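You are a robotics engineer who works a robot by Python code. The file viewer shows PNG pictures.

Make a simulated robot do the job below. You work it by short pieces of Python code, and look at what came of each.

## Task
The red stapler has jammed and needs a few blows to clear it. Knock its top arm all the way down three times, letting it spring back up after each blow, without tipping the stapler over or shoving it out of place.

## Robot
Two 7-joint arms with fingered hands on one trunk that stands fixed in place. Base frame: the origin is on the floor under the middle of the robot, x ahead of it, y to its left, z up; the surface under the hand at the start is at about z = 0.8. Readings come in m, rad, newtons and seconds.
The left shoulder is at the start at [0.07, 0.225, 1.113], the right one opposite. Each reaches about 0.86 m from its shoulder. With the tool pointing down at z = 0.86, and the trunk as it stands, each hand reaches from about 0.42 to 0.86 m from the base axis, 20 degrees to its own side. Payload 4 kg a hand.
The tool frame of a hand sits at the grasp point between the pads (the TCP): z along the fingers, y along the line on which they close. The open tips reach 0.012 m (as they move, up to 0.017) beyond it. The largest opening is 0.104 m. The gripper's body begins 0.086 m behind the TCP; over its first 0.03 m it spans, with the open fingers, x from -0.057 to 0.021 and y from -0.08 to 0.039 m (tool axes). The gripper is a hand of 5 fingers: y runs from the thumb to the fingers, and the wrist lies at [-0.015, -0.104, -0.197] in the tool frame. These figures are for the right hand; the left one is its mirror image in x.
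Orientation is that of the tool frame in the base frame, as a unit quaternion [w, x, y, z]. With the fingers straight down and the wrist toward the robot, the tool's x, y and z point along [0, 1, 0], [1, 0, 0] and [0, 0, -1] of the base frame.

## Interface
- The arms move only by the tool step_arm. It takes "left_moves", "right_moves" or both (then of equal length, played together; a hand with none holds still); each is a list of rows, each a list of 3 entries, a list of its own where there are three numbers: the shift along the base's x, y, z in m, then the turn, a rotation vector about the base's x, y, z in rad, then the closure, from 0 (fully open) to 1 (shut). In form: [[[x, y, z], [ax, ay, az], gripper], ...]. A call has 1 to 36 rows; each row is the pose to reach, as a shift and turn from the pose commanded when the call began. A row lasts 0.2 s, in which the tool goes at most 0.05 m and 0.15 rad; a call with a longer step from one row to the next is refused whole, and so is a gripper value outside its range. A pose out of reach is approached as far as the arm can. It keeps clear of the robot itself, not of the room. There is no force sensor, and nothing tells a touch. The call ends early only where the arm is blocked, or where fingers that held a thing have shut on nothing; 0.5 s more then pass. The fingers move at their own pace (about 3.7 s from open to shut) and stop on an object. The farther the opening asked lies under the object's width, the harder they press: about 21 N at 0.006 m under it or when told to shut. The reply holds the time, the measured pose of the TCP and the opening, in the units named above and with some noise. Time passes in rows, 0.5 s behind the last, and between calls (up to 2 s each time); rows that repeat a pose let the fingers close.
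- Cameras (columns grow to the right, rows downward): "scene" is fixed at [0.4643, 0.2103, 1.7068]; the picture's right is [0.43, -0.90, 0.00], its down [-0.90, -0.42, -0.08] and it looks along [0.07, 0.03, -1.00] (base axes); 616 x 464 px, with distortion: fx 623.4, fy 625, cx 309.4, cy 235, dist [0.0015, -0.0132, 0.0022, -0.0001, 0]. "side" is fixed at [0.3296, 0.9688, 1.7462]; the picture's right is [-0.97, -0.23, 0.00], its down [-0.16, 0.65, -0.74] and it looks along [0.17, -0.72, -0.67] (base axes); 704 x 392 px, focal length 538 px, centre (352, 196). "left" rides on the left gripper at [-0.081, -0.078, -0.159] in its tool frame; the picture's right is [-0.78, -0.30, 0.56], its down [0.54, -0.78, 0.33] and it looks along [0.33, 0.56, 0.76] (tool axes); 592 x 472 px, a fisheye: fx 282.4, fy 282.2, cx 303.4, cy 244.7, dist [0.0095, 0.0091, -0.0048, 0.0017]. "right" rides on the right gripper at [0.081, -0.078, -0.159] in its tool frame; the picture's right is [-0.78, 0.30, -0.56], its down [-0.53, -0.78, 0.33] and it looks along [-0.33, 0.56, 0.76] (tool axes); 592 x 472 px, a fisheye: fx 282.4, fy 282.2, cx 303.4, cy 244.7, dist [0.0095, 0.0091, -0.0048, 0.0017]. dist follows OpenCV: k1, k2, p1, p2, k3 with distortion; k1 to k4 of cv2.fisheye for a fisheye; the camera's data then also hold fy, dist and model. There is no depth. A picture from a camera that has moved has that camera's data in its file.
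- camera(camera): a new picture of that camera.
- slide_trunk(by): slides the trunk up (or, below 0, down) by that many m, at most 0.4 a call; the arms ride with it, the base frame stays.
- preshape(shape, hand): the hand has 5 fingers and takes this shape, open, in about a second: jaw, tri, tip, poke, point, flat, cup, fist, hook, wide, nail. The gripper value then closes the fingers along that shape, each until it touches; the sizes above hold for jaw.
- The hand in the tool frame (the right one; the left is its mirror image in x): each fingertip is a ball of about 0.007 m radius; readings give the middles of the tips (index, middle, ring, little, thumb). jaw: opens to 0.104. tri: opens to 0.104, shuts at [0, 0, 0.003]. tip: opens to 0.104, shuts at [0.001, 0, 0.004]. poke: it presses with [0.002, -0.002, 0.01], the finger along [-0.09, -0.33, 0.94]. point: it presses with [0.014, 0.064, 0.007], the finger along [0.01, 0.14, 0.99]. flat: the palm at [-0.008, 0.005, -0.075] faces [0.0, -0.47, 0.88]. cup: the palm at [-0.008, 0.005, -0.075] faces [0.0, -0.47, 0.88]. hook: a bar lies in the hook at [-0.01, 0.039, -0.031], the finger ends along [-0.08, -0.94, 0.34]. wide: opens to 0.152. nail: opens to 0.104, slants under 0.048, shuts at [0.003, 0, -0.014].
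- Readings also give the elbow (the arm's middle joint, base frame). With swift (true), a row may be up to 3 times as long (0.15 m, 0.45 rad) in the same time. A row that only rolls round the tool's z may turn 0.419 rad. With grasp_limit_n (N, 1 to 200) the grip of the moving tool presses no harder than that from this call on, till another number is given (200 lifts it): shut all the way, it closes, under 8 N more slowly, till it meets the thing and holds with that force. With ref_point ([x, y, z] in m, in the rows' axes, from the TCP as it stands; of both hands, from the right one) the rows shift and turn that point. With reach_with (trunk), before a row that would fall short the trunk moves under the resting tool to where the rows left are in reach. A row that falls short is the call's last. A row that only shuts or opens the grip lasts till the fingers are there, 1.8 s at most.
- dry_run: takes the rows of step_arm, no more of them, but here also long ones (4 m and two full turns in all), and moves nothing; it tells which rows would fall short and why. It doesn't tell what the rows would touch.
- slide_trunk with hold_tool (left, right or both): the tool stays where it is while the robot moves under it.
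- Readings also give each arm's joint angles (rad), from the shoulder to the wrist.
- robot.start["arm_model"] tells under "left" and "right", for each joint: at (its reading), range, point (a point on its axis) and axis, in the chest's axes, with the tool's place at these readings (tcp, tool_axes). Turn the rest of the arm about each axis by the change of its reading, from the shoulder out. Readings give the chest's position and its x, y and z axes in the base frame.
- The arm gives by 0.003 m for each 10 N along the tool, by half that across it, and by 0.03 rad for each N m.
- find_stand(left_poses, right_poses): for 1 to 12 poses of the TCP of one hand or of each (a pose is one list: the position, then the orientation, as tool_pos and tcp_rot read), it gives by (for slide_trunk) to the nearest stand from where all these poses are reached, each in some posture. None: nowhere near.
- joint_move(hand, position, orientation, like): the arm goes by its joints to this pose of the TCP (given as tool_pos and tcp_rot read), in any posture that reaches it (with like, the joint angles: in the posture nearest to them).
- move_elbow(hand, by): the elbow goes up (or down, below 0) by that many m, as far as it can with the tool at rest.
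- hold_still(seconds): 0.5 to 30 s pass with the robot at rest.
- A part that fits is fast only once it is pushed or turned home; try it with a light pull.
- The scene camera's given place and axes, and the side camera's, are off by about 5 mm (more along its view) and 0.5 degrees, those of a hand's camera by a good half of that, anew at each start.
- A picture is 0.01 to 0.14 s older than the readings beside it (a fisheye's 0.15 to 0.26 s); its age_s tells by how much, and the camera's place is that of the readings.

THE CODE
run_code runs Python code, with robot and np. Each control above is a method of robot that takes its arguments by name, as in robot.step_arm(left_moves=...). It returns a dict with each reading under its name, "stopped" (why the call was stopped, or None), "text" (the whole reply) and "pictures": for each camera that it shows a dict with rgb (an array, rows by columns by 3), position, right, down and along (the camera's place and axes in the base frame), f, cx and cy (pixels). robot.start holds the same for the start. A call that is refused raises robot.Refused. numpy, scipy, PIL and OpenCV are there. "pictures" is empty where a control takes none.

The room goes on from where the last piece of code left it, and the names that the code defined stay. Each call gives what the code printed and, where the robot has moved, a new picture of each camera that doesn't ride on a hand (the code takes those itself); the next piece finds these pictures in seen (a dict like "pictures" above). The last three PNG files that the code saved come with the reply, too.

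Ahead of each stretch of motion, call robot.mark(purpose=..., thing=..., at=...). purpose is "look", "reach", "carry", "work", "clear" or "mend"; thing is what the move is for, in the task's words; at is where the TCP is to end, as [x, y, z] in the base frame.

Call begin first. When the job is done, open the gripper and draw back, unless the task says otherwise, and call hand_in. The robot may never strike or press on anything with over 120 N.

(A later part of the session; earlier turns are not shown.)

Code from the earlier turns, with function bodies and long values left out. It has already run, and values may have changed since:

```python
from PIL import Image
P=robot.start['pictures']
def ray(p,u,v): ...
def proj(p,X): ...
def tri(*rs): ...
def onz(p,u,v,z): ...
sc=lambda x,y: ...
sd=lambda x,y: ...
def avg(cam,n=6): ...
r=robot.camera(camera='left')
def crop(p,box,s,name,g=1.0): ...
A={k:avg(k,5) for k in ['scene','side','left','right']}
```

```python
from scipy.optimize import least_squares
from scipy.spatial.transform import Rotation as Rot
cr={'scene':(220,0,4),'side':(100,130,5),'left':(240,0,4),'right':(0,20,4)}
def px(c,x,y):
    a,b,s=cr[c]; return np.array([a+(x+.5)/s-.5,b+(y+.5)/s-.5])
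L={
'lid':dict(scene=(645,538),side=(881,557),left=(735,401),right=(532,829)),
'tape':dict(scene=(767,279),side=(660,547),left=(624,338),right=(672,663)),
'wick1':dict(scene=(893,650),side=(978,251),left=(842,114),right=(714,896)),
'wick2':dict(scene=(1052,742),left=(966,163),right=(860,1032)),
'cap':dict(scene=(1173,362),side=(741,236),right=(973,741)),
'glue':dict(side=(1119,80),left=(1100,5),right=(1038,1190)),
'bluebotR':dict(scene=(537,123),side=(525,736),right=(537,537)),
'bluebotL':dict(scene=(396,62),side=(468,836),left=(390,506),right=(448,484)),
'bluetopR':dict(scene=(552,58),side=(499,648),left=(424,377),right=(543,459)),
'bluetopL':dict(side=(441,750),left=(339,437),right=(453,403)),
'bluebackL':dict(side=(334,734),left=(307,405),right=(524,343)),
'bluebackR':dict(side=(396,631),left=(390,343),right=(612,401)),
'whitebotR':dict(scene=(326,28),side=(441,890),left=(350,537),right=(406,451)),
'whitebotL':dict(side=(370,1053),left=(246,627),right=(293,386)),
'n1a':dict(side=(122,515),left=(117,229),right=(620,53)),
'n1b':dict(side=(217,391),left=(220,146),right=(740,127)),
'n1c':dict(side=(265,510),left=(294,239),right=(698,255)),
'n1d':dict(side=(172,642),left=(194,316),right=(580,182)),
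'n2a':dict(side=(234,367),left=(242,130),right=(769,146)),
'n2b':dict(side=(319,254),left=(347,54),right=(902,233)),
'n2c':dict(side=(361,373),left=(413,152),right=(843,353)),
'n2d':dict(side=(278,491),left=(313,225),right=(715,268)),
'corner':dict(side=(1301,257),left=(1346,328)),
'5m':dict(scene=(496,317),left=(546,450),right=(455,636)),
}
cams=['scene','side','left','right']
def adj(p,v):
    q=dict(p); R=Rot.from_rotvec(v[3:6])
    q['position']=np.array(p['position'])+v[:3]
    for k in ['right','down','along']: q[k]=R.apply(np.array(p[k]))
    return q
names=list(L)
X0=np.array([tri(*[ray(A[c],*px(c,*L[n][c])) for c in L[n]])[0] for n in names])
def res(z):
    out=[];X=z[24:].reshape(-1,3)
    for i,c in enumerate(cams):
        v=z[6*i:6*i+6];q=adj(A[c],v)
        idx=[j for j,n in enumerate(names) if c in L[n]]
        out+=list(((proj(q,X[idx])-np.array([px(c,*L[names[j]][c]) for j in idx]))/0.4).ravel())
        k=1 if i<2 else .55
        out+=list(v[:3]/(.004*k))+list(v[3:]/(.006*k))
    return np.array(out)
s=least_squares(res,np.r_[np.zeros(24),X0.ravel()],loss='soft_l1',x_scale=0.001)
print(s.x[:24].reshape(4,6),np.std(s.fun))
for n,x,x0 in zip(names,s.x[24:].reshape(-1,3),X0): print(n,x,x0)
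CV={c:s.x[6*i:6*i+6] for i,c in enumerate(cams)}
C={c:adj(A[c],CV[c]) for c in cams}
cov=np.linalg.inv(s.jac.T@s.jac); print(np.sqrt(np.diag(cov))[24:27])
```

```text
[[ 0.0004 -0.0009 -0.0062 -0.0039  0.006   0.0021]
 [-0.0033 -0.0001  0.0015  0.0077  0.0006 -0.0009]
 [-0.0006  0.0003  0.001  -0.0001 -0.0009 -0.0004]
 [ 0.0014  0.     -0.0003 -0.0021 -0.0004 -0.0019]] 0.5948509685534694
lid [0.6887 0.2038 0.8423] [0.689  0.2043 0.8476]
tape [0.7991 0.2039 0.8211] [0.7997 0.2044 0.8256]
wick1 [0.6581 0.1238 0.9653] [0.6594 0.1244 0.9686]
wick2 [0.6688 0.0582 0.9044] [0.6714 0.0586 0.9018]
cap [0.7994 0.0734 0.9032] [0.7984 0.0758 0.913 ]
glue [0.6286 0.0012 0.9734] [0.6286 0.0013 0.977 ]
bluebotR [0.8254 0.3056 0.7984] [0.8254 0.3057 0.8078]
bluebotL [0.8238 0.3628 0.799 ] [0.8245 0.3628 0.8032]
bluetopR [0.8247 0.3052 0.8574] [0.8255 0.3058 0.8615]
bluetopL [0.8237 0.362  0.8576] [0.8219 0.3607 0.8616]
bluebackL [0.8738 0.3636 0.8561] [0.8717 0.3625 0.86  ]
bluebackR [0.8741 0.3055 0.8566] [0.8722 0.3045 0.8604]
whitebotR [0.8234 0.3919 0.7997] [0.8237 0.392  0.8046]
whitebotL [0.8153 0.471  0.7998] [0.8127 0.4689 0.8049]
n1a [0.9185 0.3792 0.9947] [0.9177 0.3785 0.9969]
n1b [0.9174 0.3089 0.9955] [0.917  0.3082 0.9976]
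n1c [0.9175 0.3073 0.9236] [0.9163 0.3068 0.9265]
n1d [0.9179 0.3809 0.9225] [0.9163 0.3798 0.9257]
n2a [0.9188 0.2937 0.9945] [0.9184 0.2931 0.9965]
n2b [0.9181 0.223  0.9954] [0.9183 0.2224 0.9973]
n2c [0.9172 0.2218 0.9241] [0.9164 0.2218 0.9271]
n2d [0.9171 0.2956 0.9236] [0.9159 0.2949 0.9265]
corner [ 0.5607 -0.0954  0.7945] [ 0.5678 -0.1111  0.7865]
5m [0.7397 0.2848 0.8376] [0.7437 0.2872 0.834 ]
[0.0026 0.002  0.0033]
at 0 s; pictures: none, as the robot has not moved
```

```python
from scipy.ndimage import map_coordinates
def redness(p):
    a=p['rgb'].astype(float); return a[...,0]-(a[...,1]+a[...,2])/2
xs=np.arange(.56,.74,.002);ys=np.arange(.27,.34,.001);zs=np.arange(.80,.89,.001)
G=np.stack(np.meshgrid(xs,ys,zs,indexing='ij'),-1).reshape(-1,3)
ok=np.ones(len(G),bool)
for c in cams:
    rd=redness(C[c]); uv=proj(C[c],G)
    u0=proj(C[c],[0.63,0.304,0.853])[0]; ref=rd[int(u0[1]),int(u0[0])]
    ok&=map_coordinates(rd,[uv[:,1],uv[:,0]],order=1)>ref*.45
    print(c,ref)
V=ok.reshape(len(xs),len(ys),len(zs))
for i in range(0,len(xs),2):
    if V[i].any():
        yy=ys[V[i].any(1)]; ym=(yy.min()+yy.max())/2; j=np.argmin(abs(ys-ym)); 
        print(round(xs[i],3),round(yy.min(),3),round(yy.max(),3),[(round(zs[V[i,k]].min(),3),round(zs[V[i,k]].max(),3)) for k in (j-12,j,j+12) if V[i,k].any()].__repr__().replace('np.float64',''))
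lf=lambda x,y:(355+(x+.5)/10-.5,105+(y+.5)/10-.5)
rt=lambda x,y:(20+(x+.5)/10-.5,170+(y+.5)/10-.5)
s2=lambda x,y:(235+(x+.5)/12-.5,250+(y+.5)/12-.5)
print('anvil front left',tri(ray(C['left'],*lf(580,770)),ray(C['side'],*s2(890,590))))
print('anvil front right',tri(ray(C['left'],*lf(695,695)),ray(C['right'],*rt(322,897))))
print('metal bottom left',tri(ray(C['left'],*lf(572,690)),ray(C['side'],*s2(900,490))))
print('base front',tri(ray(C['left'],*lf(665,785)),ray(C['right'],*rt(250,905)),ray(C['scene'],*sc(300,750)),ray(C['side'],*s2(955,565))))
print('red nose',tri(ray(C['left'],*lf(565,590)),ray(C['right'],*rt(200,765)),ray(C['scene'],*sc(318,690)),ray(C['side'],*s2(895,400))))
```

```text
scene 120.0
side 98.0
left 88.0
right 90.5
0.576 0.294 0.314 [((0.843), (0.873))]
0.58 0.289 0.318 [((0.844), (0.855)), ((0.838), (0.874)), ((0.843), (0.861))]
0.584 0.288 0.32 [((0.837), (0.859)), ((0.832), (0.875)), ((0.84), (0.862))]
0.588 0.287 0.321 [((0.834), (0.86)), ((0.827), (0.876)), ((0.839), (0.862))]
0.592 0.287 0.321 [((0.833), (0.86)), ((0.822), (0.876)), ((0.838), (0.863))]
0.596 0.287 0.321 [((0.832), (0.86)), ((0.822), (0.876)), ((0.838), (0.863))]
0.6 0.286 0.322 [((0.831), (0.861)), ((0.821), (0.877)), ((0.837), (0.864))]
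0.604 0.286 0.322 [((0.83), (0.861)), ((0.82), (0.877)), ((0.836), (0.864))]
0.608 0.286 0.322 [((0.83), (0.861)), ((0.82), (0.877)), ((0.836), (0.864))]
0.612 0.286 0.322 [((0.83), (0.861)), ((0.819), (0.876)), ((0.836), (0.864))]
0.616 0.286 0.322 [((0.829), (0.861)), ((0.819), (0.876)), ((0.835), (0.864))]
0.62 0.286 0.322 [((0.829), (0.86)), ((0.819), (0.876)), ((0.835), (0.864))]
0.624 0.286 0.322 [((0.829), (0.86)), ((0.818), (0.876)), ((0.835), (0.863))]
0.628 0.286 0.322 [((0.829), (0.86)), ((0.818), (0.875)), ((0.835), (0.863))]
0.632 0.286 0.322 [((0.829), (0.86)), ((0.818), (0.875)), ((0.834), (0.863))]
0.636 0.286 0.322 [((0.829), (0.859)), ((0.817), (0.874)), ((0.833), (0.862))]
0.64 0.286 0.322 [((0.828), (0.859)), ((0.817), (0.874)), ((0.833), (0.862))]
0.644 0.286 0.322 [((0.827), (0.858)), ((0.816), (0.873)), ((0.833), (0.861))]
0.648 0.286 0.322 [((0.827), (0.858)), ((0.816), (0.872)), ((0.832), (0.86))]
0.652 0.286 0.322 [((0.826), (0.857)), ((0.815), (0.872)), ((0.831), (0.86))]
0.656 0.286 0.322 [((0.825), (0.856)), ((0.815), (0.871)), ((0.83), (0.859))]
0.66 0.286 0.322 [((0.825), (0.855)), ((0.814), (0.87)), ((0.83), (0.859))]
0.664 0.286 0.322 [((0.824), (0.855)), ((0.813), (0.869)), ((0.829), (0.858))]
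0.668 0.286 0.322 [((0.824), (0.853)), ((0.813), (0.868)), ((0.829), (0.856))]
0.672 0.286 0.322 [((0.823), (0.852)), ((0.812), (0.867)), ((0.829), (0.856))]
0.676 0.286 0.322 [((0.823), (0.852)), ((0.812), (0.866)), ((0.828), (0.855))]
0.68 0.286 0.322 [((0.822), (0.851)), ((0.811), (0.865)), ((0.827), (0.854))]
0.684 0.286 0.322 [((0.822), (0.85)), ((0.81), (0.864)), ((0.826), (0.853))]
0.688 0.286 0.322 [((0.821), (0.849)), ((0.809), (0.862)), ((0.825), (0.852))]
0.692 0.287 0.322 [((0.821), (0.848)), ((0.809), (0.859)), ((0.825), (0.85))]
0.696 0.287 0.322 [((0.821), (0.847)), ((0.808), (0.855)), ((0.824), (0.849))]
0.7 0.287 0.322 [((0.821), (0.845)), ((0.808), (0.852)), ((0.824), (0.848))]
0.704 0.287 0.321 [((0.821), (0.844)), ((0.807), (0.848)), ((0.823), (0.846))]
0.708 0.287 0.321 [((0.82), (0.841)), ((0.806), (0.845)), ((0.822), (0.844))]
0.712 0.289 0.32 [((0.819), (0.837)), ((0.806), (0.841)), ((0.823), (0.84))]
0.716 0.292 0.315 [((0.804), (0.836)), ((0.829), (0.831))]
0.72 0.296 0.308 [((0.803), (0.822))]
0.724 0.3 0.301 [((0.803), (0.807))]
anvil front left (array([0.5787, 0.3153, 0.8071]), [np.float64(6.055534880458958e-05), np.float64(6.0555348804605396e-05)])
anvil front right (array([0.5767, 0.2925, 0.8096]), [np.float64(0.0005121721202910225), np.float64(0.0005121721202910736)])
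metal bottom left (array([0.5767, 0.3109, 0.8305]), [np.float64(0.00038351097692510656), np.float64(0.00038351097692507295)])
base front (array([0.5693, 0.3052, 0.8036]), [np.float64(0.0003939117308844601), np.float64(0.00018569963223610787), np.float64(0.0005597672234641287), np.float64(0.0006086657665612512)])
red nose (array([0.578 , 0.3047, 0.8498]), [np.float64(0.0006589449565904093), np.float64(0.001317385568311924), np.float64(0.0018372928772953487), np.float64(0.0010932245678986561)])
at 0 s; pictures: none, as the robot has not moved
```

```python
robot.mark(purpose="reach",thing="red stapler",at=[0.58,0.295,0.94])
r=robot.preshape(shape='fist',hand='left'); print(r['text'])
B={k:robot.camera(camera=k)['pictures'][k] for k in cams}
crop(B['scene'],(0,150,140,330),6,'a.png',0.7)
crop(B['side'],(335,200,495,330),7,'b.png',0.7)
crop(B['left'],(100,150,400,420),4,'c.png',0.7)
```

```text
time: 1.6
left_tool_pos: [0.3852, 0.4447, 1.0465]
left_tcp_rot: [-0.001, 0.707, 0.707, 0.0]
left_opening: 0.0
left_shape: fist
left_fingertips: [[-0.0067, -0.0056, -0.0536], [0.0104, -0.0081, -0.0552], [0.0255, -0.0096, -0.0585], [0.0378, -0.0105, -0.0603], [-0.021, 0.0235, -0.0207]]
left_joint angles: [0.07, 1.204, 0.721, 2.147, 1.37, -1.827, 0.328]
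left_elbow: [0.0931, 0.5383, 1.0084]
right_tool_pos: [0.6098, 0.0337, 1.1131]
right_tcp_rot: [-0.001, 0.707, 0.707, -0.001]
right_opening: 0.1037
right_shape: jaw
right_fingertips: [[0.0057, 0.0578, 0.0031], [-0.0109, 0.0593, 0.0039], [-0.0279, 0.0594, -0.0002], [-0.0428, 0.057, -0.019], [0.0, -0.0587, 0.0019]]
right_joint angles: [1.564, -0.016, -0.866, 1.283, 0.686, -1.904, 0.89]
right_elbow: [0.4003, -0.2055, 1.1214]
trunk travel left (down, up): [-0.608, 0.332]
chest position: [-0.0009, 0.0001, 1.1131]
chest axes: [[1.0, 0.0, -0.0001], [0.0, 1.0, -0.0002], [0.0001, 0.0002, 1.0]]
at 2 s; pictures: scene, side, a.png, b.png, c.png
```

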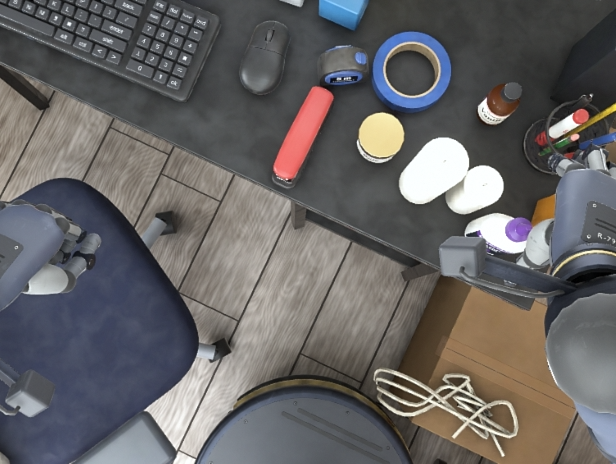

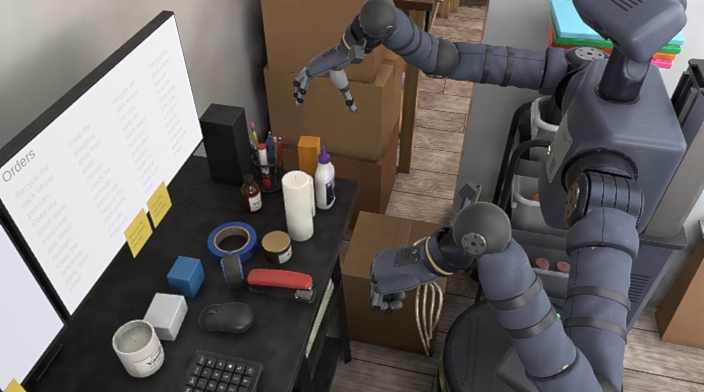

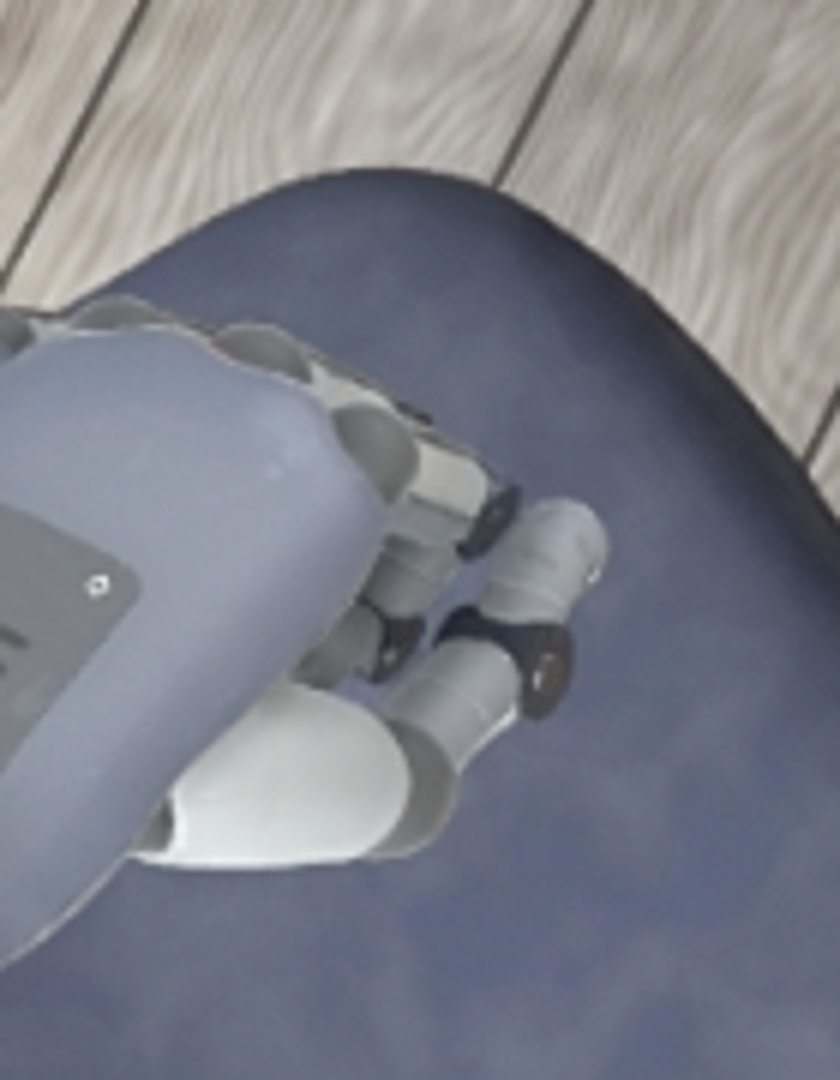

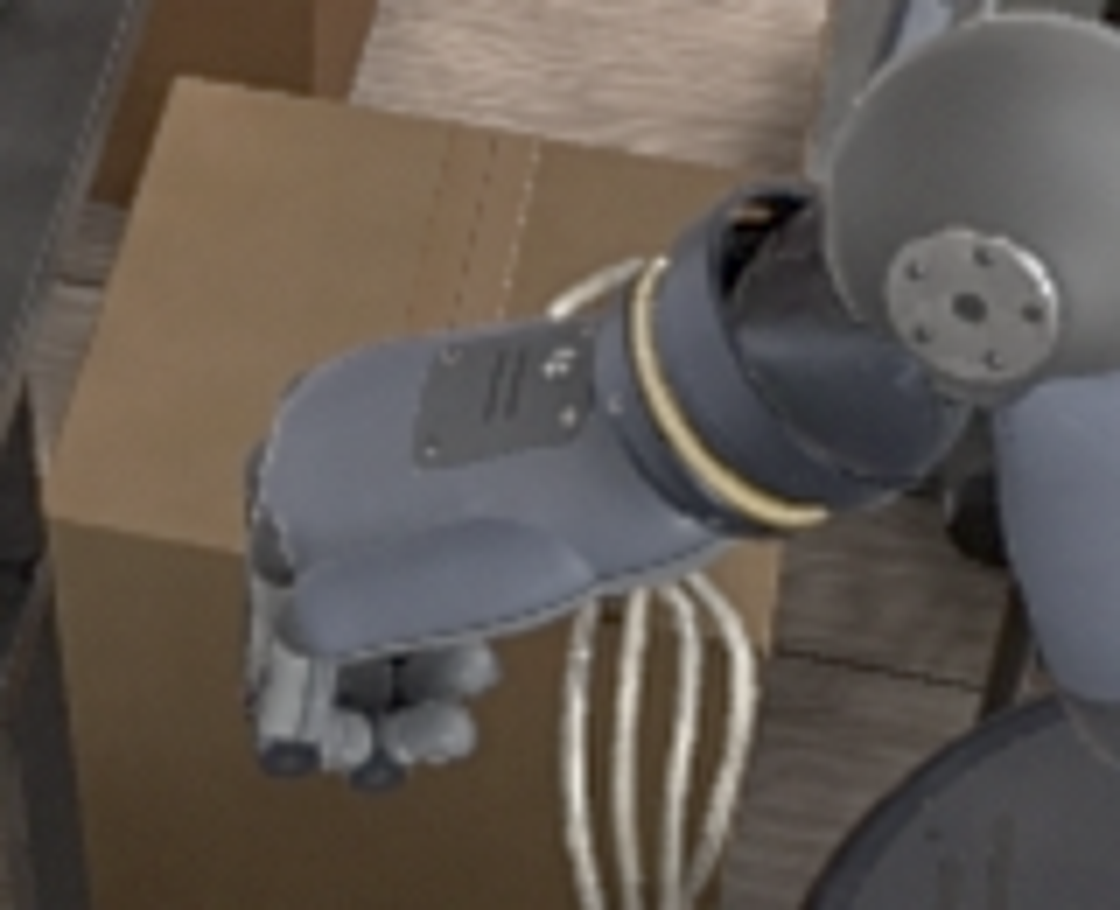

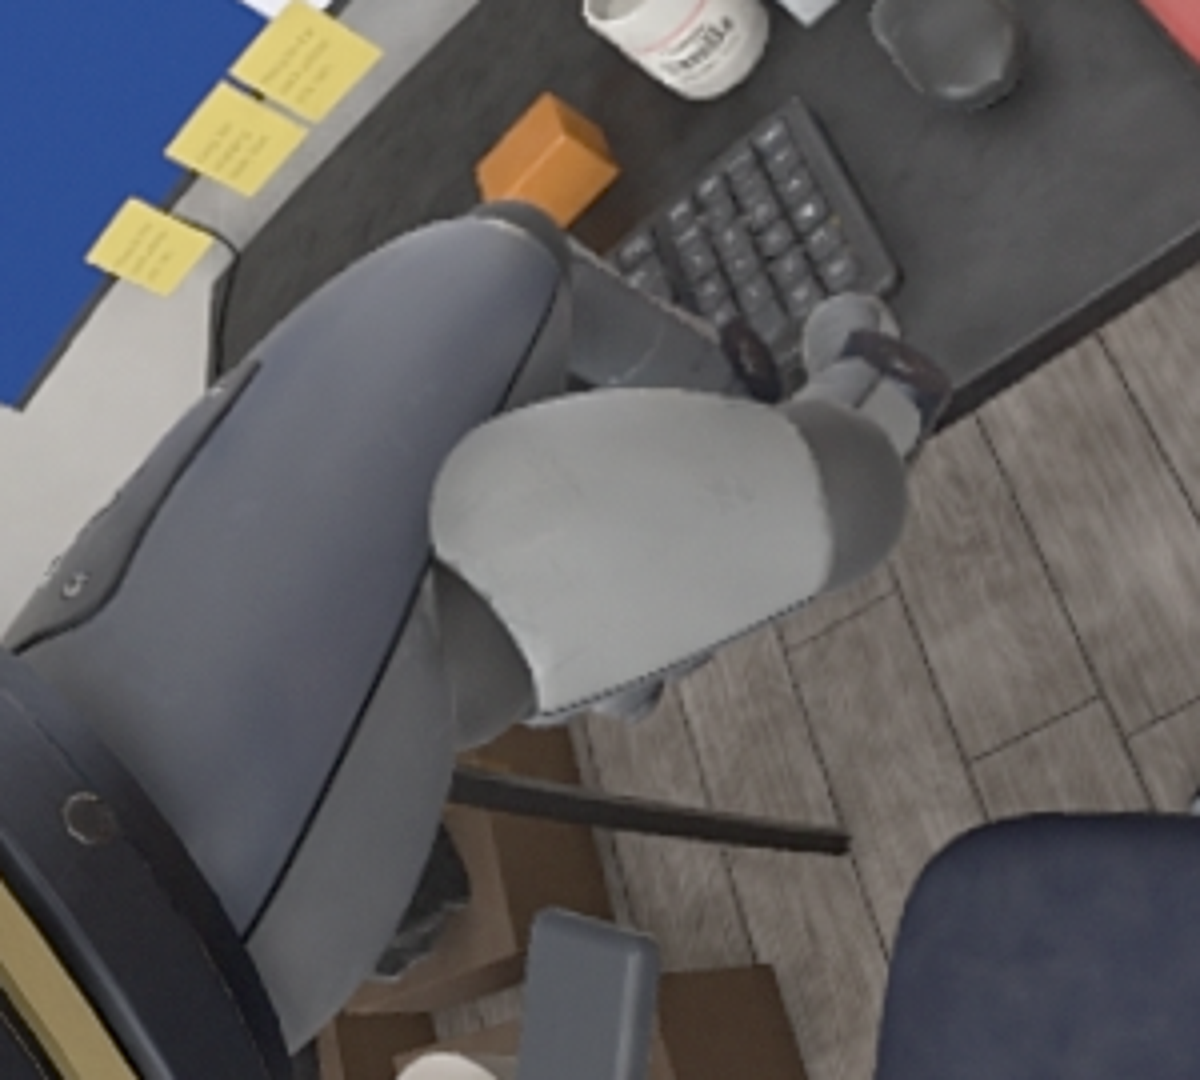

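```python
D={c:adj(B[c],CV[c]) for c in cams}
def q2R(q): return Rot.from_quat([q[1],q[2],q[3],q[0]])
T=np.array(r['left_tool_pos']);R=q2R(r['left_tcp_rot'])
tool=lambda X:R.inv().apply(X-T)
f1=lambda x,y:(0+(x+.5)/6-.5,150+(y+.5)/6-.5)
f2=lambda x,y:(335+(x+.5)/7-.5,200+(y+.5)/7-.5)
f3=lambda x,y:(100+(x+.5)/4-.5,150+(y+.5)/4-.5)
for n,a,b in [('idx PIP hub',(499,516),(750,352)),('thumb tip',(565,540),(848,338)),('thumb IP hub',(547,672),(905,365)),('idx MCP',(365,455),(510,262))]:
    X,e=tri(ray(D['scene'],*f1(*a)),ray(D['left'],*f3(*b)));print(n,tool(X),e)
tips=T+R.apply(np.array(r['left_fingertips']))
print((proj(D['scene'],tips)+.5-[0,150])*6)
print((proj(D['side'],tips)+.5-[335,200])*7)
print((proj(D['left'],tips)+.5-[100,150])*4)
def ontoolx(p,uv,x):
    o,d=ray(p,*uv);o=tool(o);d=R.inv().apply(d);return o+d*(x-o[0])/d[0]
for x in (-0.014,-0.016): print('idx PIP',ontoolx(D['scene'],f1(499,516),x),ontoolx(D['left'],f3(750,352),x),'DIP',ontoolx(D['scene'],f1(400,645),x))
for x in (0.046,0.049): print('little PIP',ontoolx(D['side'],f2(288,762),x),ontoolx(D['side'],f2(378,775),x))
crop(P['side'],(280,20,400,130),9,'a.png',0.7)
crop(P['side'],(335,200,495,330),7,'b.png',0.7)
```

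```text
idx PIP hub [-0.0155  0.0221 -0.038 ] [np.float64(0.0006493602446331307), np.float64(0.000649360244632893)]
thumb tip [-0.0252  0.0223 -0.0272] [np.float64(0.0022591629281551993), np.float64(0.0022591629281552453)]
thumb IP hub [-0.0366  0.0029 -0.0407] [np.float64(0.002059398834576883), np.float64(0.0020593988345770672)]
idx MCP [-0.0067  0.0255 -0.0783] [np.float64(0.0004862709063479729), np.float64(0.00048627090634778254)]
[[341.5621 643.7145]
 [235.2698 611.886 ]
 [137.729  579.0577]
 [ 61.1915 550.5848]
 [572.6856 530.9069]]
[[452.3225 505.2369]
 [450.6981 562.7725]
 [446.4298 609.0906]
 [441.0977 650.2857]
 [329.5587 526.7388]]
[[680.0588 511.1914]
 [585.711  584.2951]
 [498.5613 636.4071]
 [437.1147 674.6129]
 [834.8341 367.5829]]
idx PIP [-0.014   0.0218 -0.0357] [-0.014   0.0257 -0.0337] DIP [-0.014  -0.0023 -0.0499]
idx PIP [-0.016   0.0223 -0.0413] [-0.016   0.0224 -0.0376] DIP [-0.016  -0.0015 -0.0554]
little PIP [ 0.046   0.0193 -0.0221] [ 0.046  -0.0004 -0.0238]
little PIP [ 0.049   0.0188 -0.0264] [ 0.049  -0.0007 -0.028 ]
at 2 s; pictures: a.png, b.png
```

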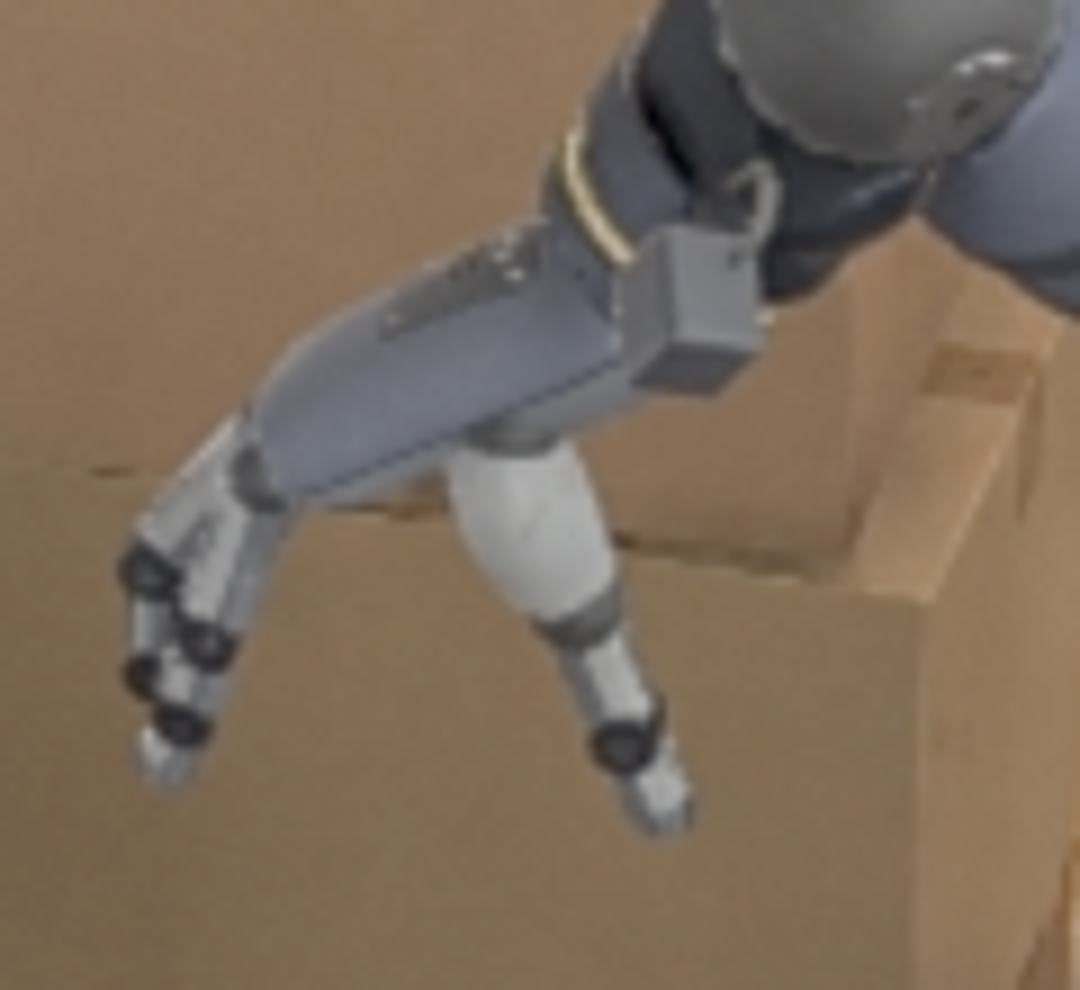

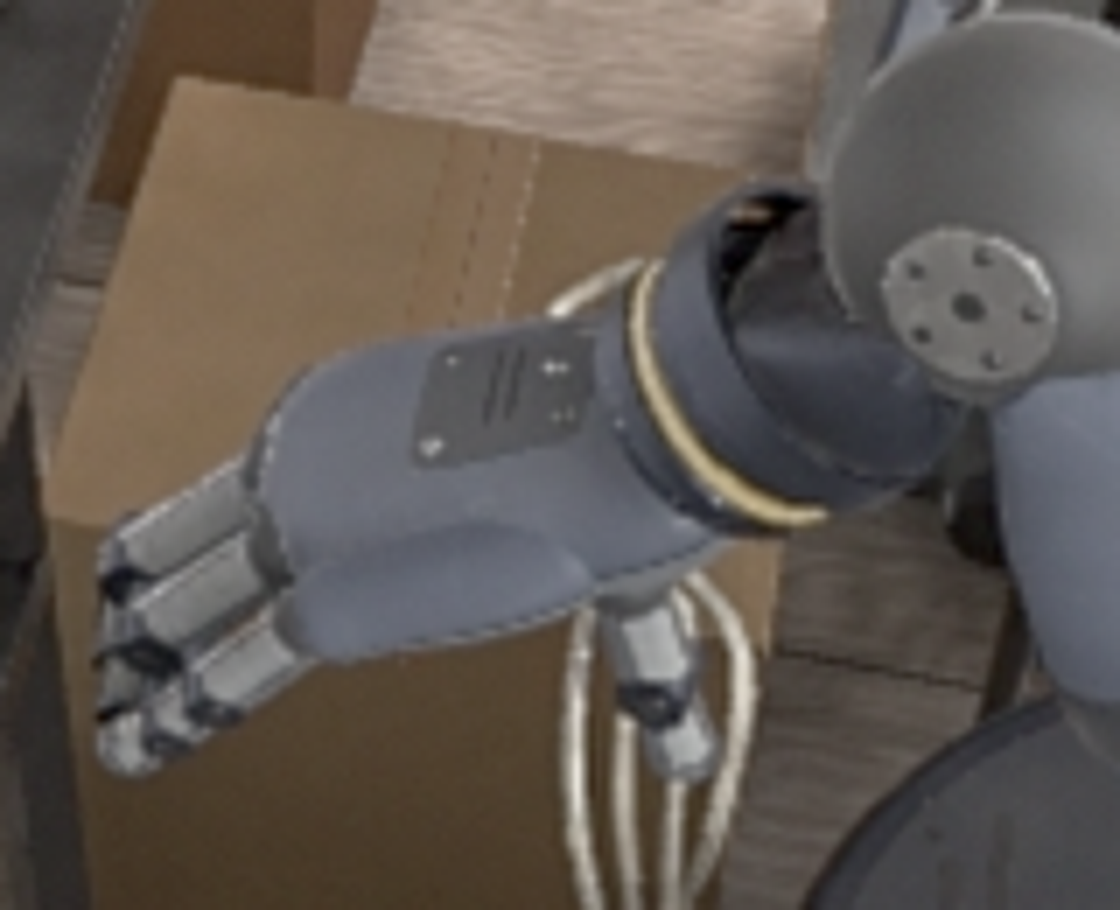

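```python
from PIL import ImageDraw
def ov(p,box,s,pts,name,g=.7):
    im=crop(p,box,s,name,g);d=ImageDraw.Draw(im)
    for i,(u,v) in enumerate((proj(p,pts)+.5-box[:2])*s):
        d.ellipse([u-4,v-4,u+4,v+4],outline=(0,255,0),width=2);d.text((u+6,v-6),str(i),fill=(255,255,0))
    im.save(name)
st=robot.start
t0=np.array(st['left_tool_pos'])+q2R(st['left_tcp_rot']).apply(np.array(st['left_fingertips']))
t1=np.array(st['right_tool_pos'])+q2R(st['right_tcp_rot']).apply(np.array(st['right_fingertips']))
ov(C['side'],(340,235,450,325),10,t0,'a.png')
D['side']=adj(avg('side',5),CV['side'])
ov(D['side'],(360,255,430,325),14,tips,'b.png')
ov(C['side'],(280,50,370,120),10,t1,'c.png')
```

```text
at 2 s; pictures: a.png, b.png, c.png
```

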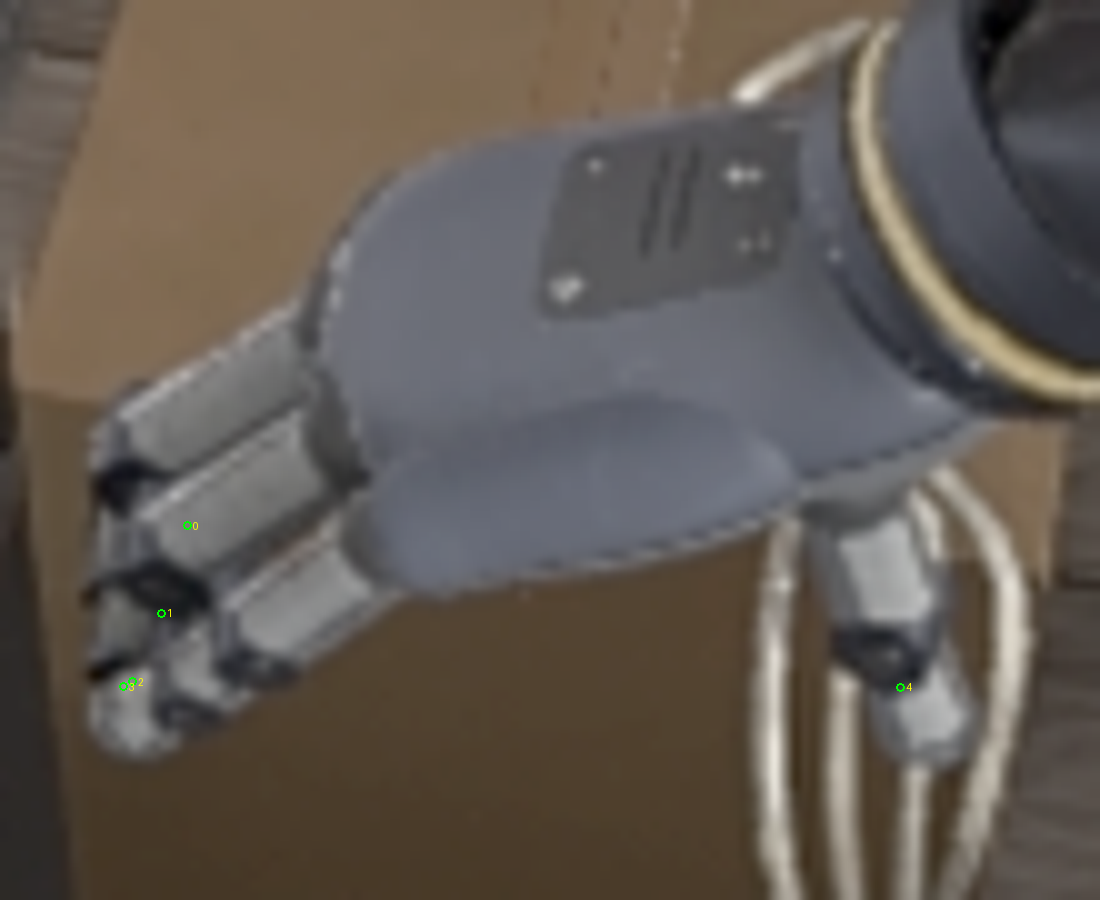

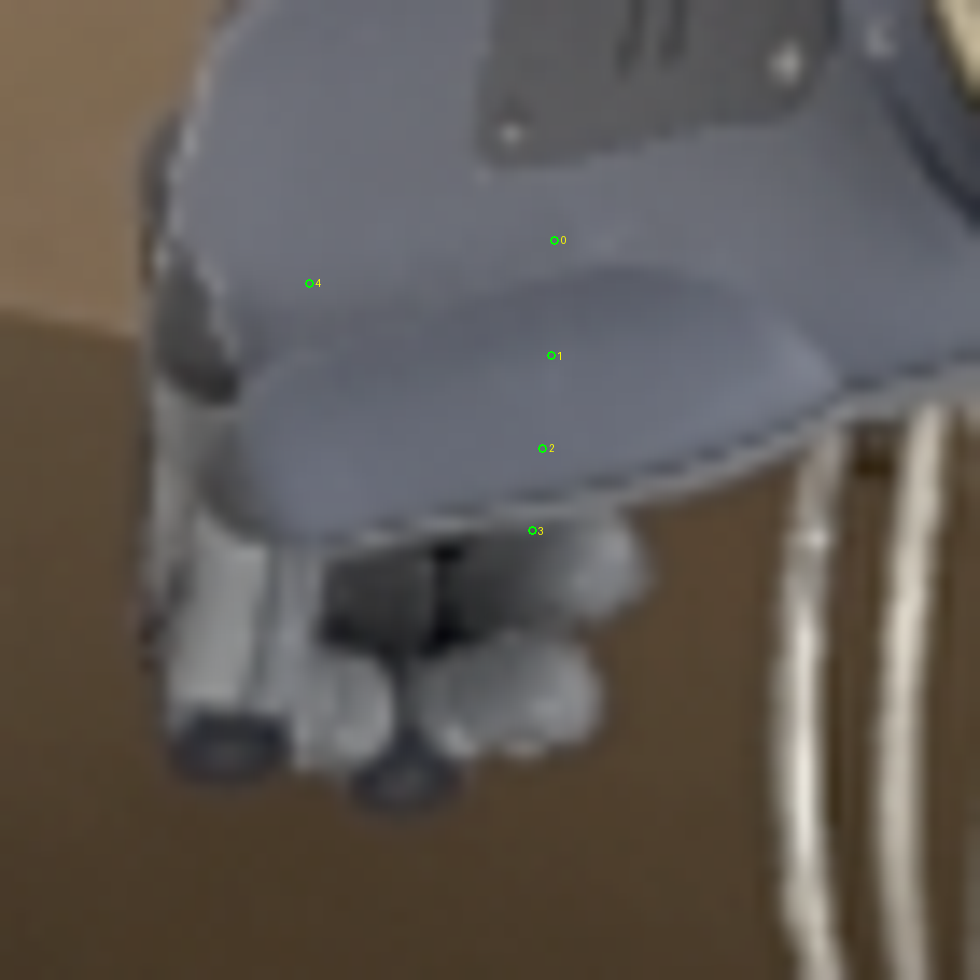

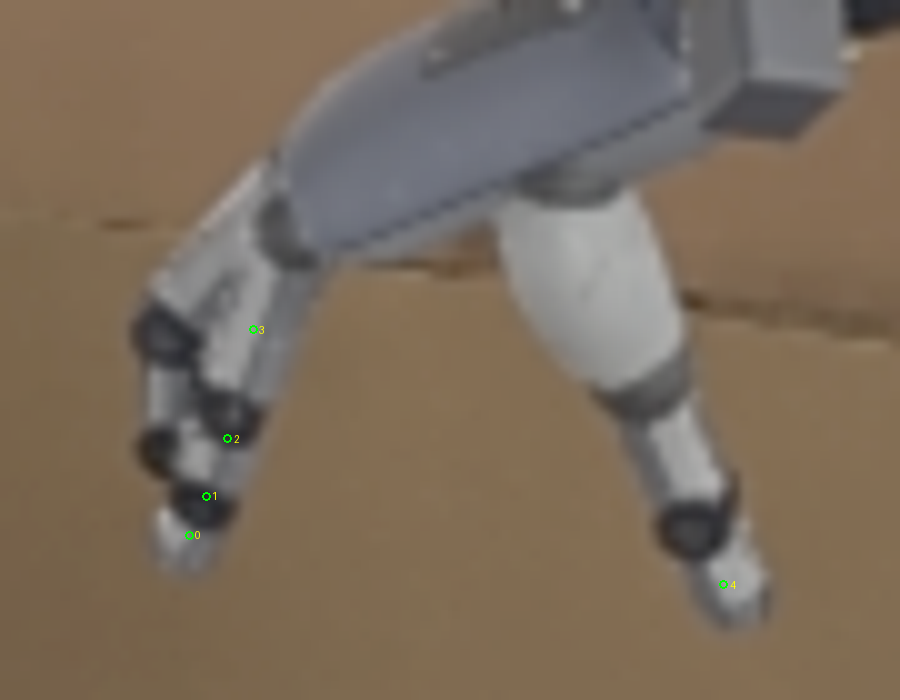

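```python
rr=robot.camera(camera='right'); print({k:v for k,v in rr.items() if k!='pictures'})
d=robot.dry_run(left_moves=[[[0.19,-0.155,-0.13],[0,0,0],0],[[0.19,-0.155,-0.25],[0,0,0],0]]);print(d['text'])
D['scene']=adj(avg('scene',4),CV['scene']);D['left']=adj(avg('left',4),CV['left'])
ov(D['scene'],(0,190,115,305),9,tips,'a.png')
ov(D['left'],(190,185,350,345),6,tips,'b.png')
ov(C['scene'],(0,165,125,325),7,t0,'c.png')
```

```text
{'stopped': None, 'text': 'taken', 'taken': ''}
every row is in reach
left fingertips at the last pose, as now bent (base frame): [[0.568, 0.284, 0.851], [0.566, 0.3, 0.852], [0.564, 0.315, 0.856], [0.563, 0.328, 0.858], [0.597, 0.269, 0.818]]
at 2 s; pictures: scene, side, a.png, b.png, c.png
```

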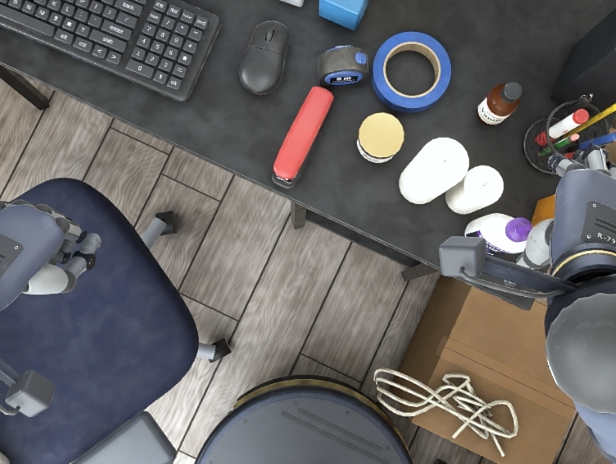

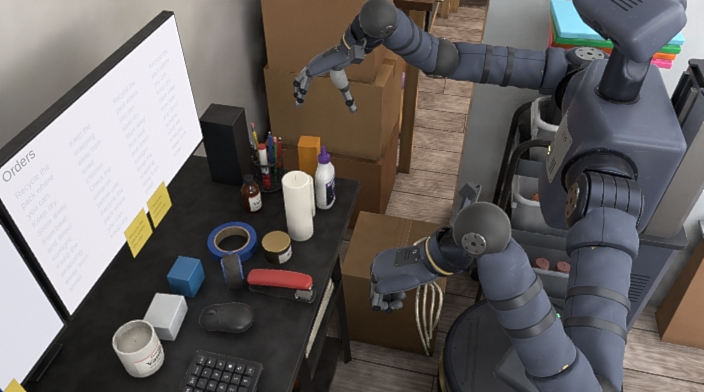

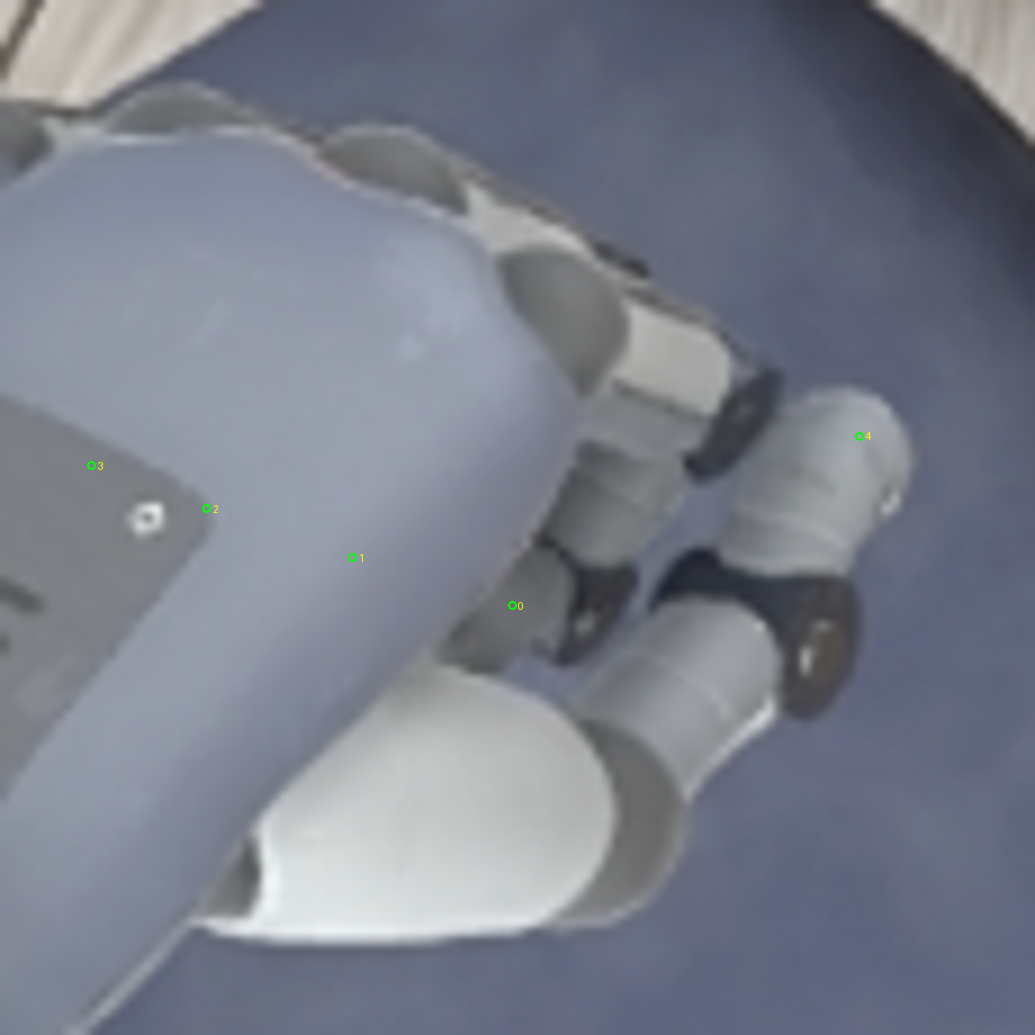

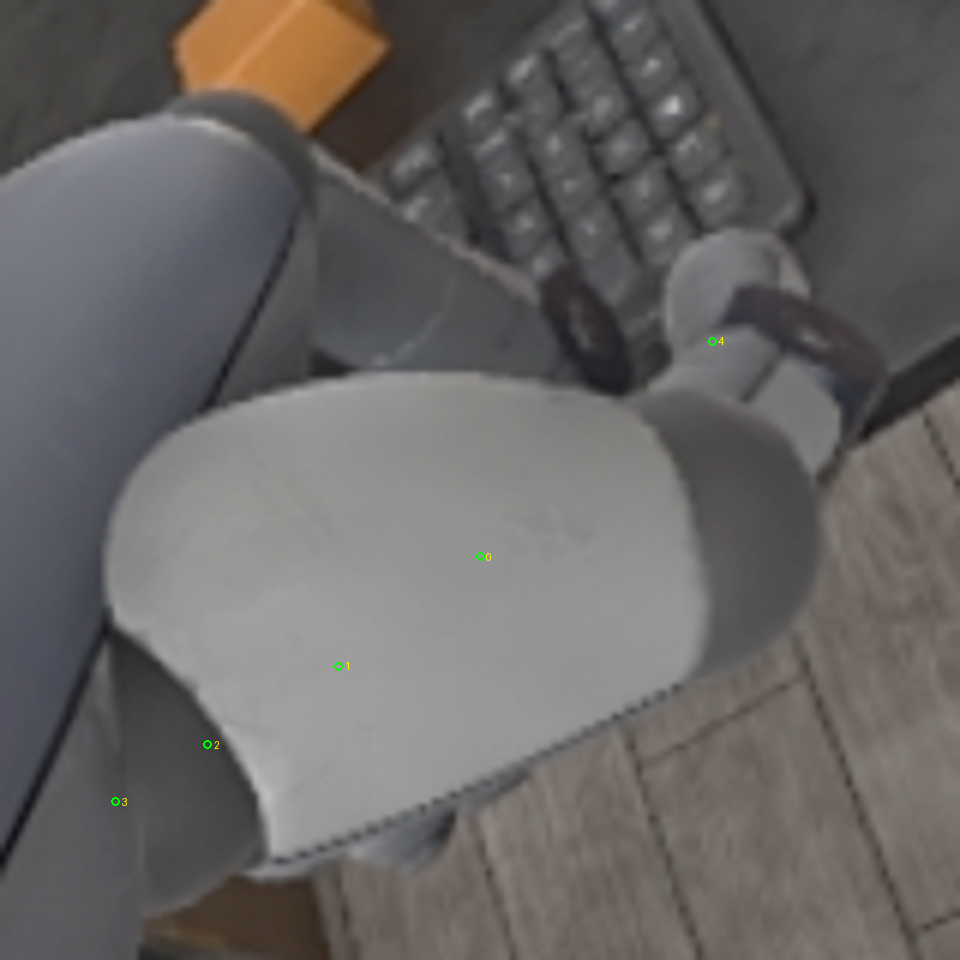

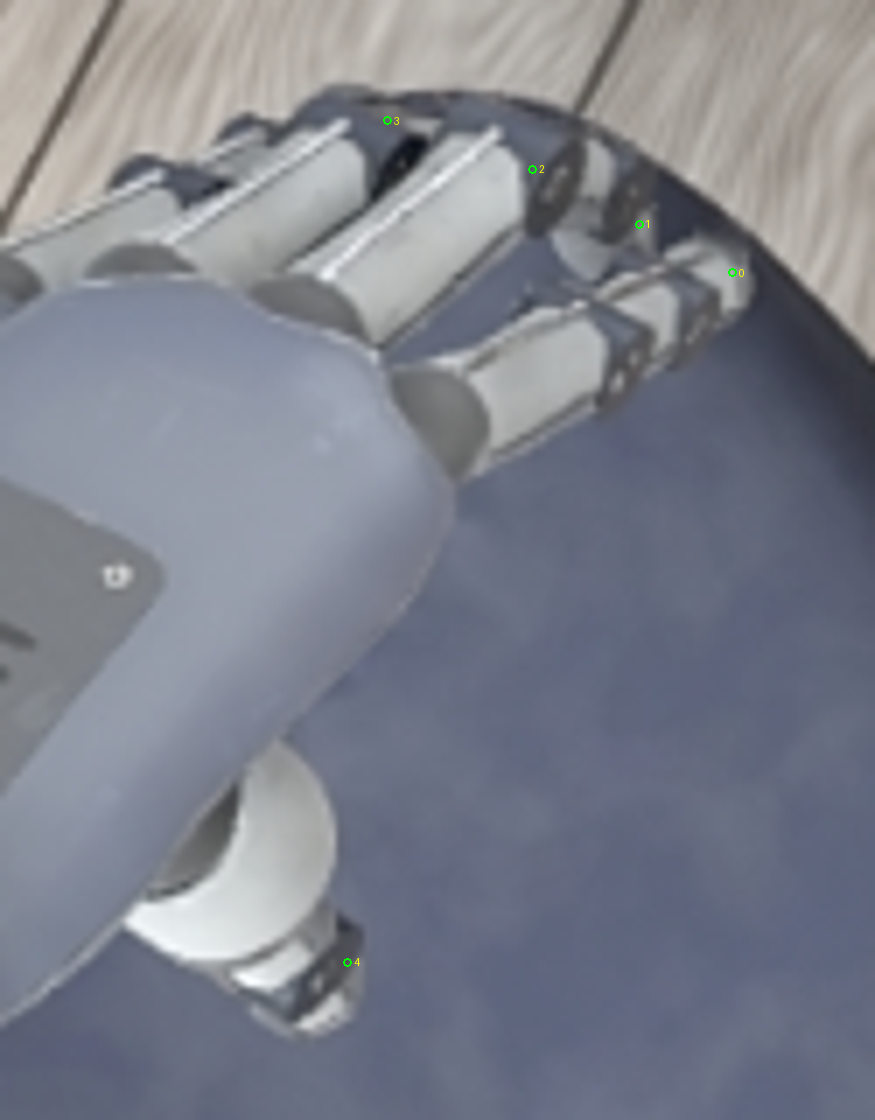

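```python
HOV=np.array([0.586,0.290,0.910])
robot.mark(purpose="reach",thing="red stapler",at=HOV.tolist())
dlt=HOV-np.array([0.3853,0.4446,1.0464])
fr=[0.06,0.19,0.35,0.52,0.69,0.855,1.0]
rows=[[(dlt*f).tolist(),[0,0,0],0] for f in fr]
r1=robot.step_arm(left_moves=rows);print(r1['text'],r1['stopped'],{k:v['age_s'] for k,v in r1['pictures'].items()})
E0=robot.camera(camera='left')['pictures']['left'];print(E0['age_s'],E0['position'])
E={k:avg(k,4) for k in ['scene','side','right','left']}
print(E['left']['position'])
crop(E['left'],(0,0,592,472),2,'a.png',0.7)
crop(E['side'],(215,170,375,320),7,'b.png',0.7)
crop(E['right'],(0,150,160,350),5,'c.png',0.7)
```

```text
time: 3.9
left_tool_pos: [0.5866, 0.2881, 0.9095]
left_tcp_rot: [-0.002, 0.707, 0.707, -0.001]
left_opening: 0.0959
left_shape: fist
left_fingertips: [[-0.0065, -0.0056, -0.0575], [0.0103, -0.0066, -0.0569], [0.0246, -0.0098, -0.0638], [0.037, -0.0104, -0.0667], [-0.0203, 0.0178, -0.0205]]
left_joint angles: [-0.827, 2.347, 0.513, 1.84, 1.3, -0.609, 1.147]
left_elbow: [0.2582, 0.4524, 1.2613]
right_tool_pos: [0.6102, 0.0333, 1.114]
right_tcp_rot: [-0.001, 0.707, 0.707, -0.001]
right_opening: 0.1037
right_shape: jaw
right_fingertips: [[0.0057, 0.0578, 0.0031], [-0.0109, 0.0593, 0.0039], [-0.0279, 0.0594, -0.0002], [-0.0428, 0.057, -0.019], [0.0, -0.0587, 0.0019]]
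right_joint angles: [1.562, -0.016, -0.866, 1.281, 0.686, -1.904, 0.89]
right_elbow: [0.3988, -0.2054, 1.1246]
left joints allow a turn about the tool's z of: [0.175, -1.222]
trunk travel left (down, up): [-0.608, 0.332]
chest position: [-0.0003, -0.0002, 1.1132]
chest axes: [[1.0, -0.0001, -0.0006], [0.0001, 1.0, 0.0], [0.0006, 0.0, 1.0]] None {}
0.173 [0.5086 0.2099 1.0702]
[0.5086 0.2099 1.0702]
at 4 s; pictures: scene, side, a.png, b.png, c.png
```

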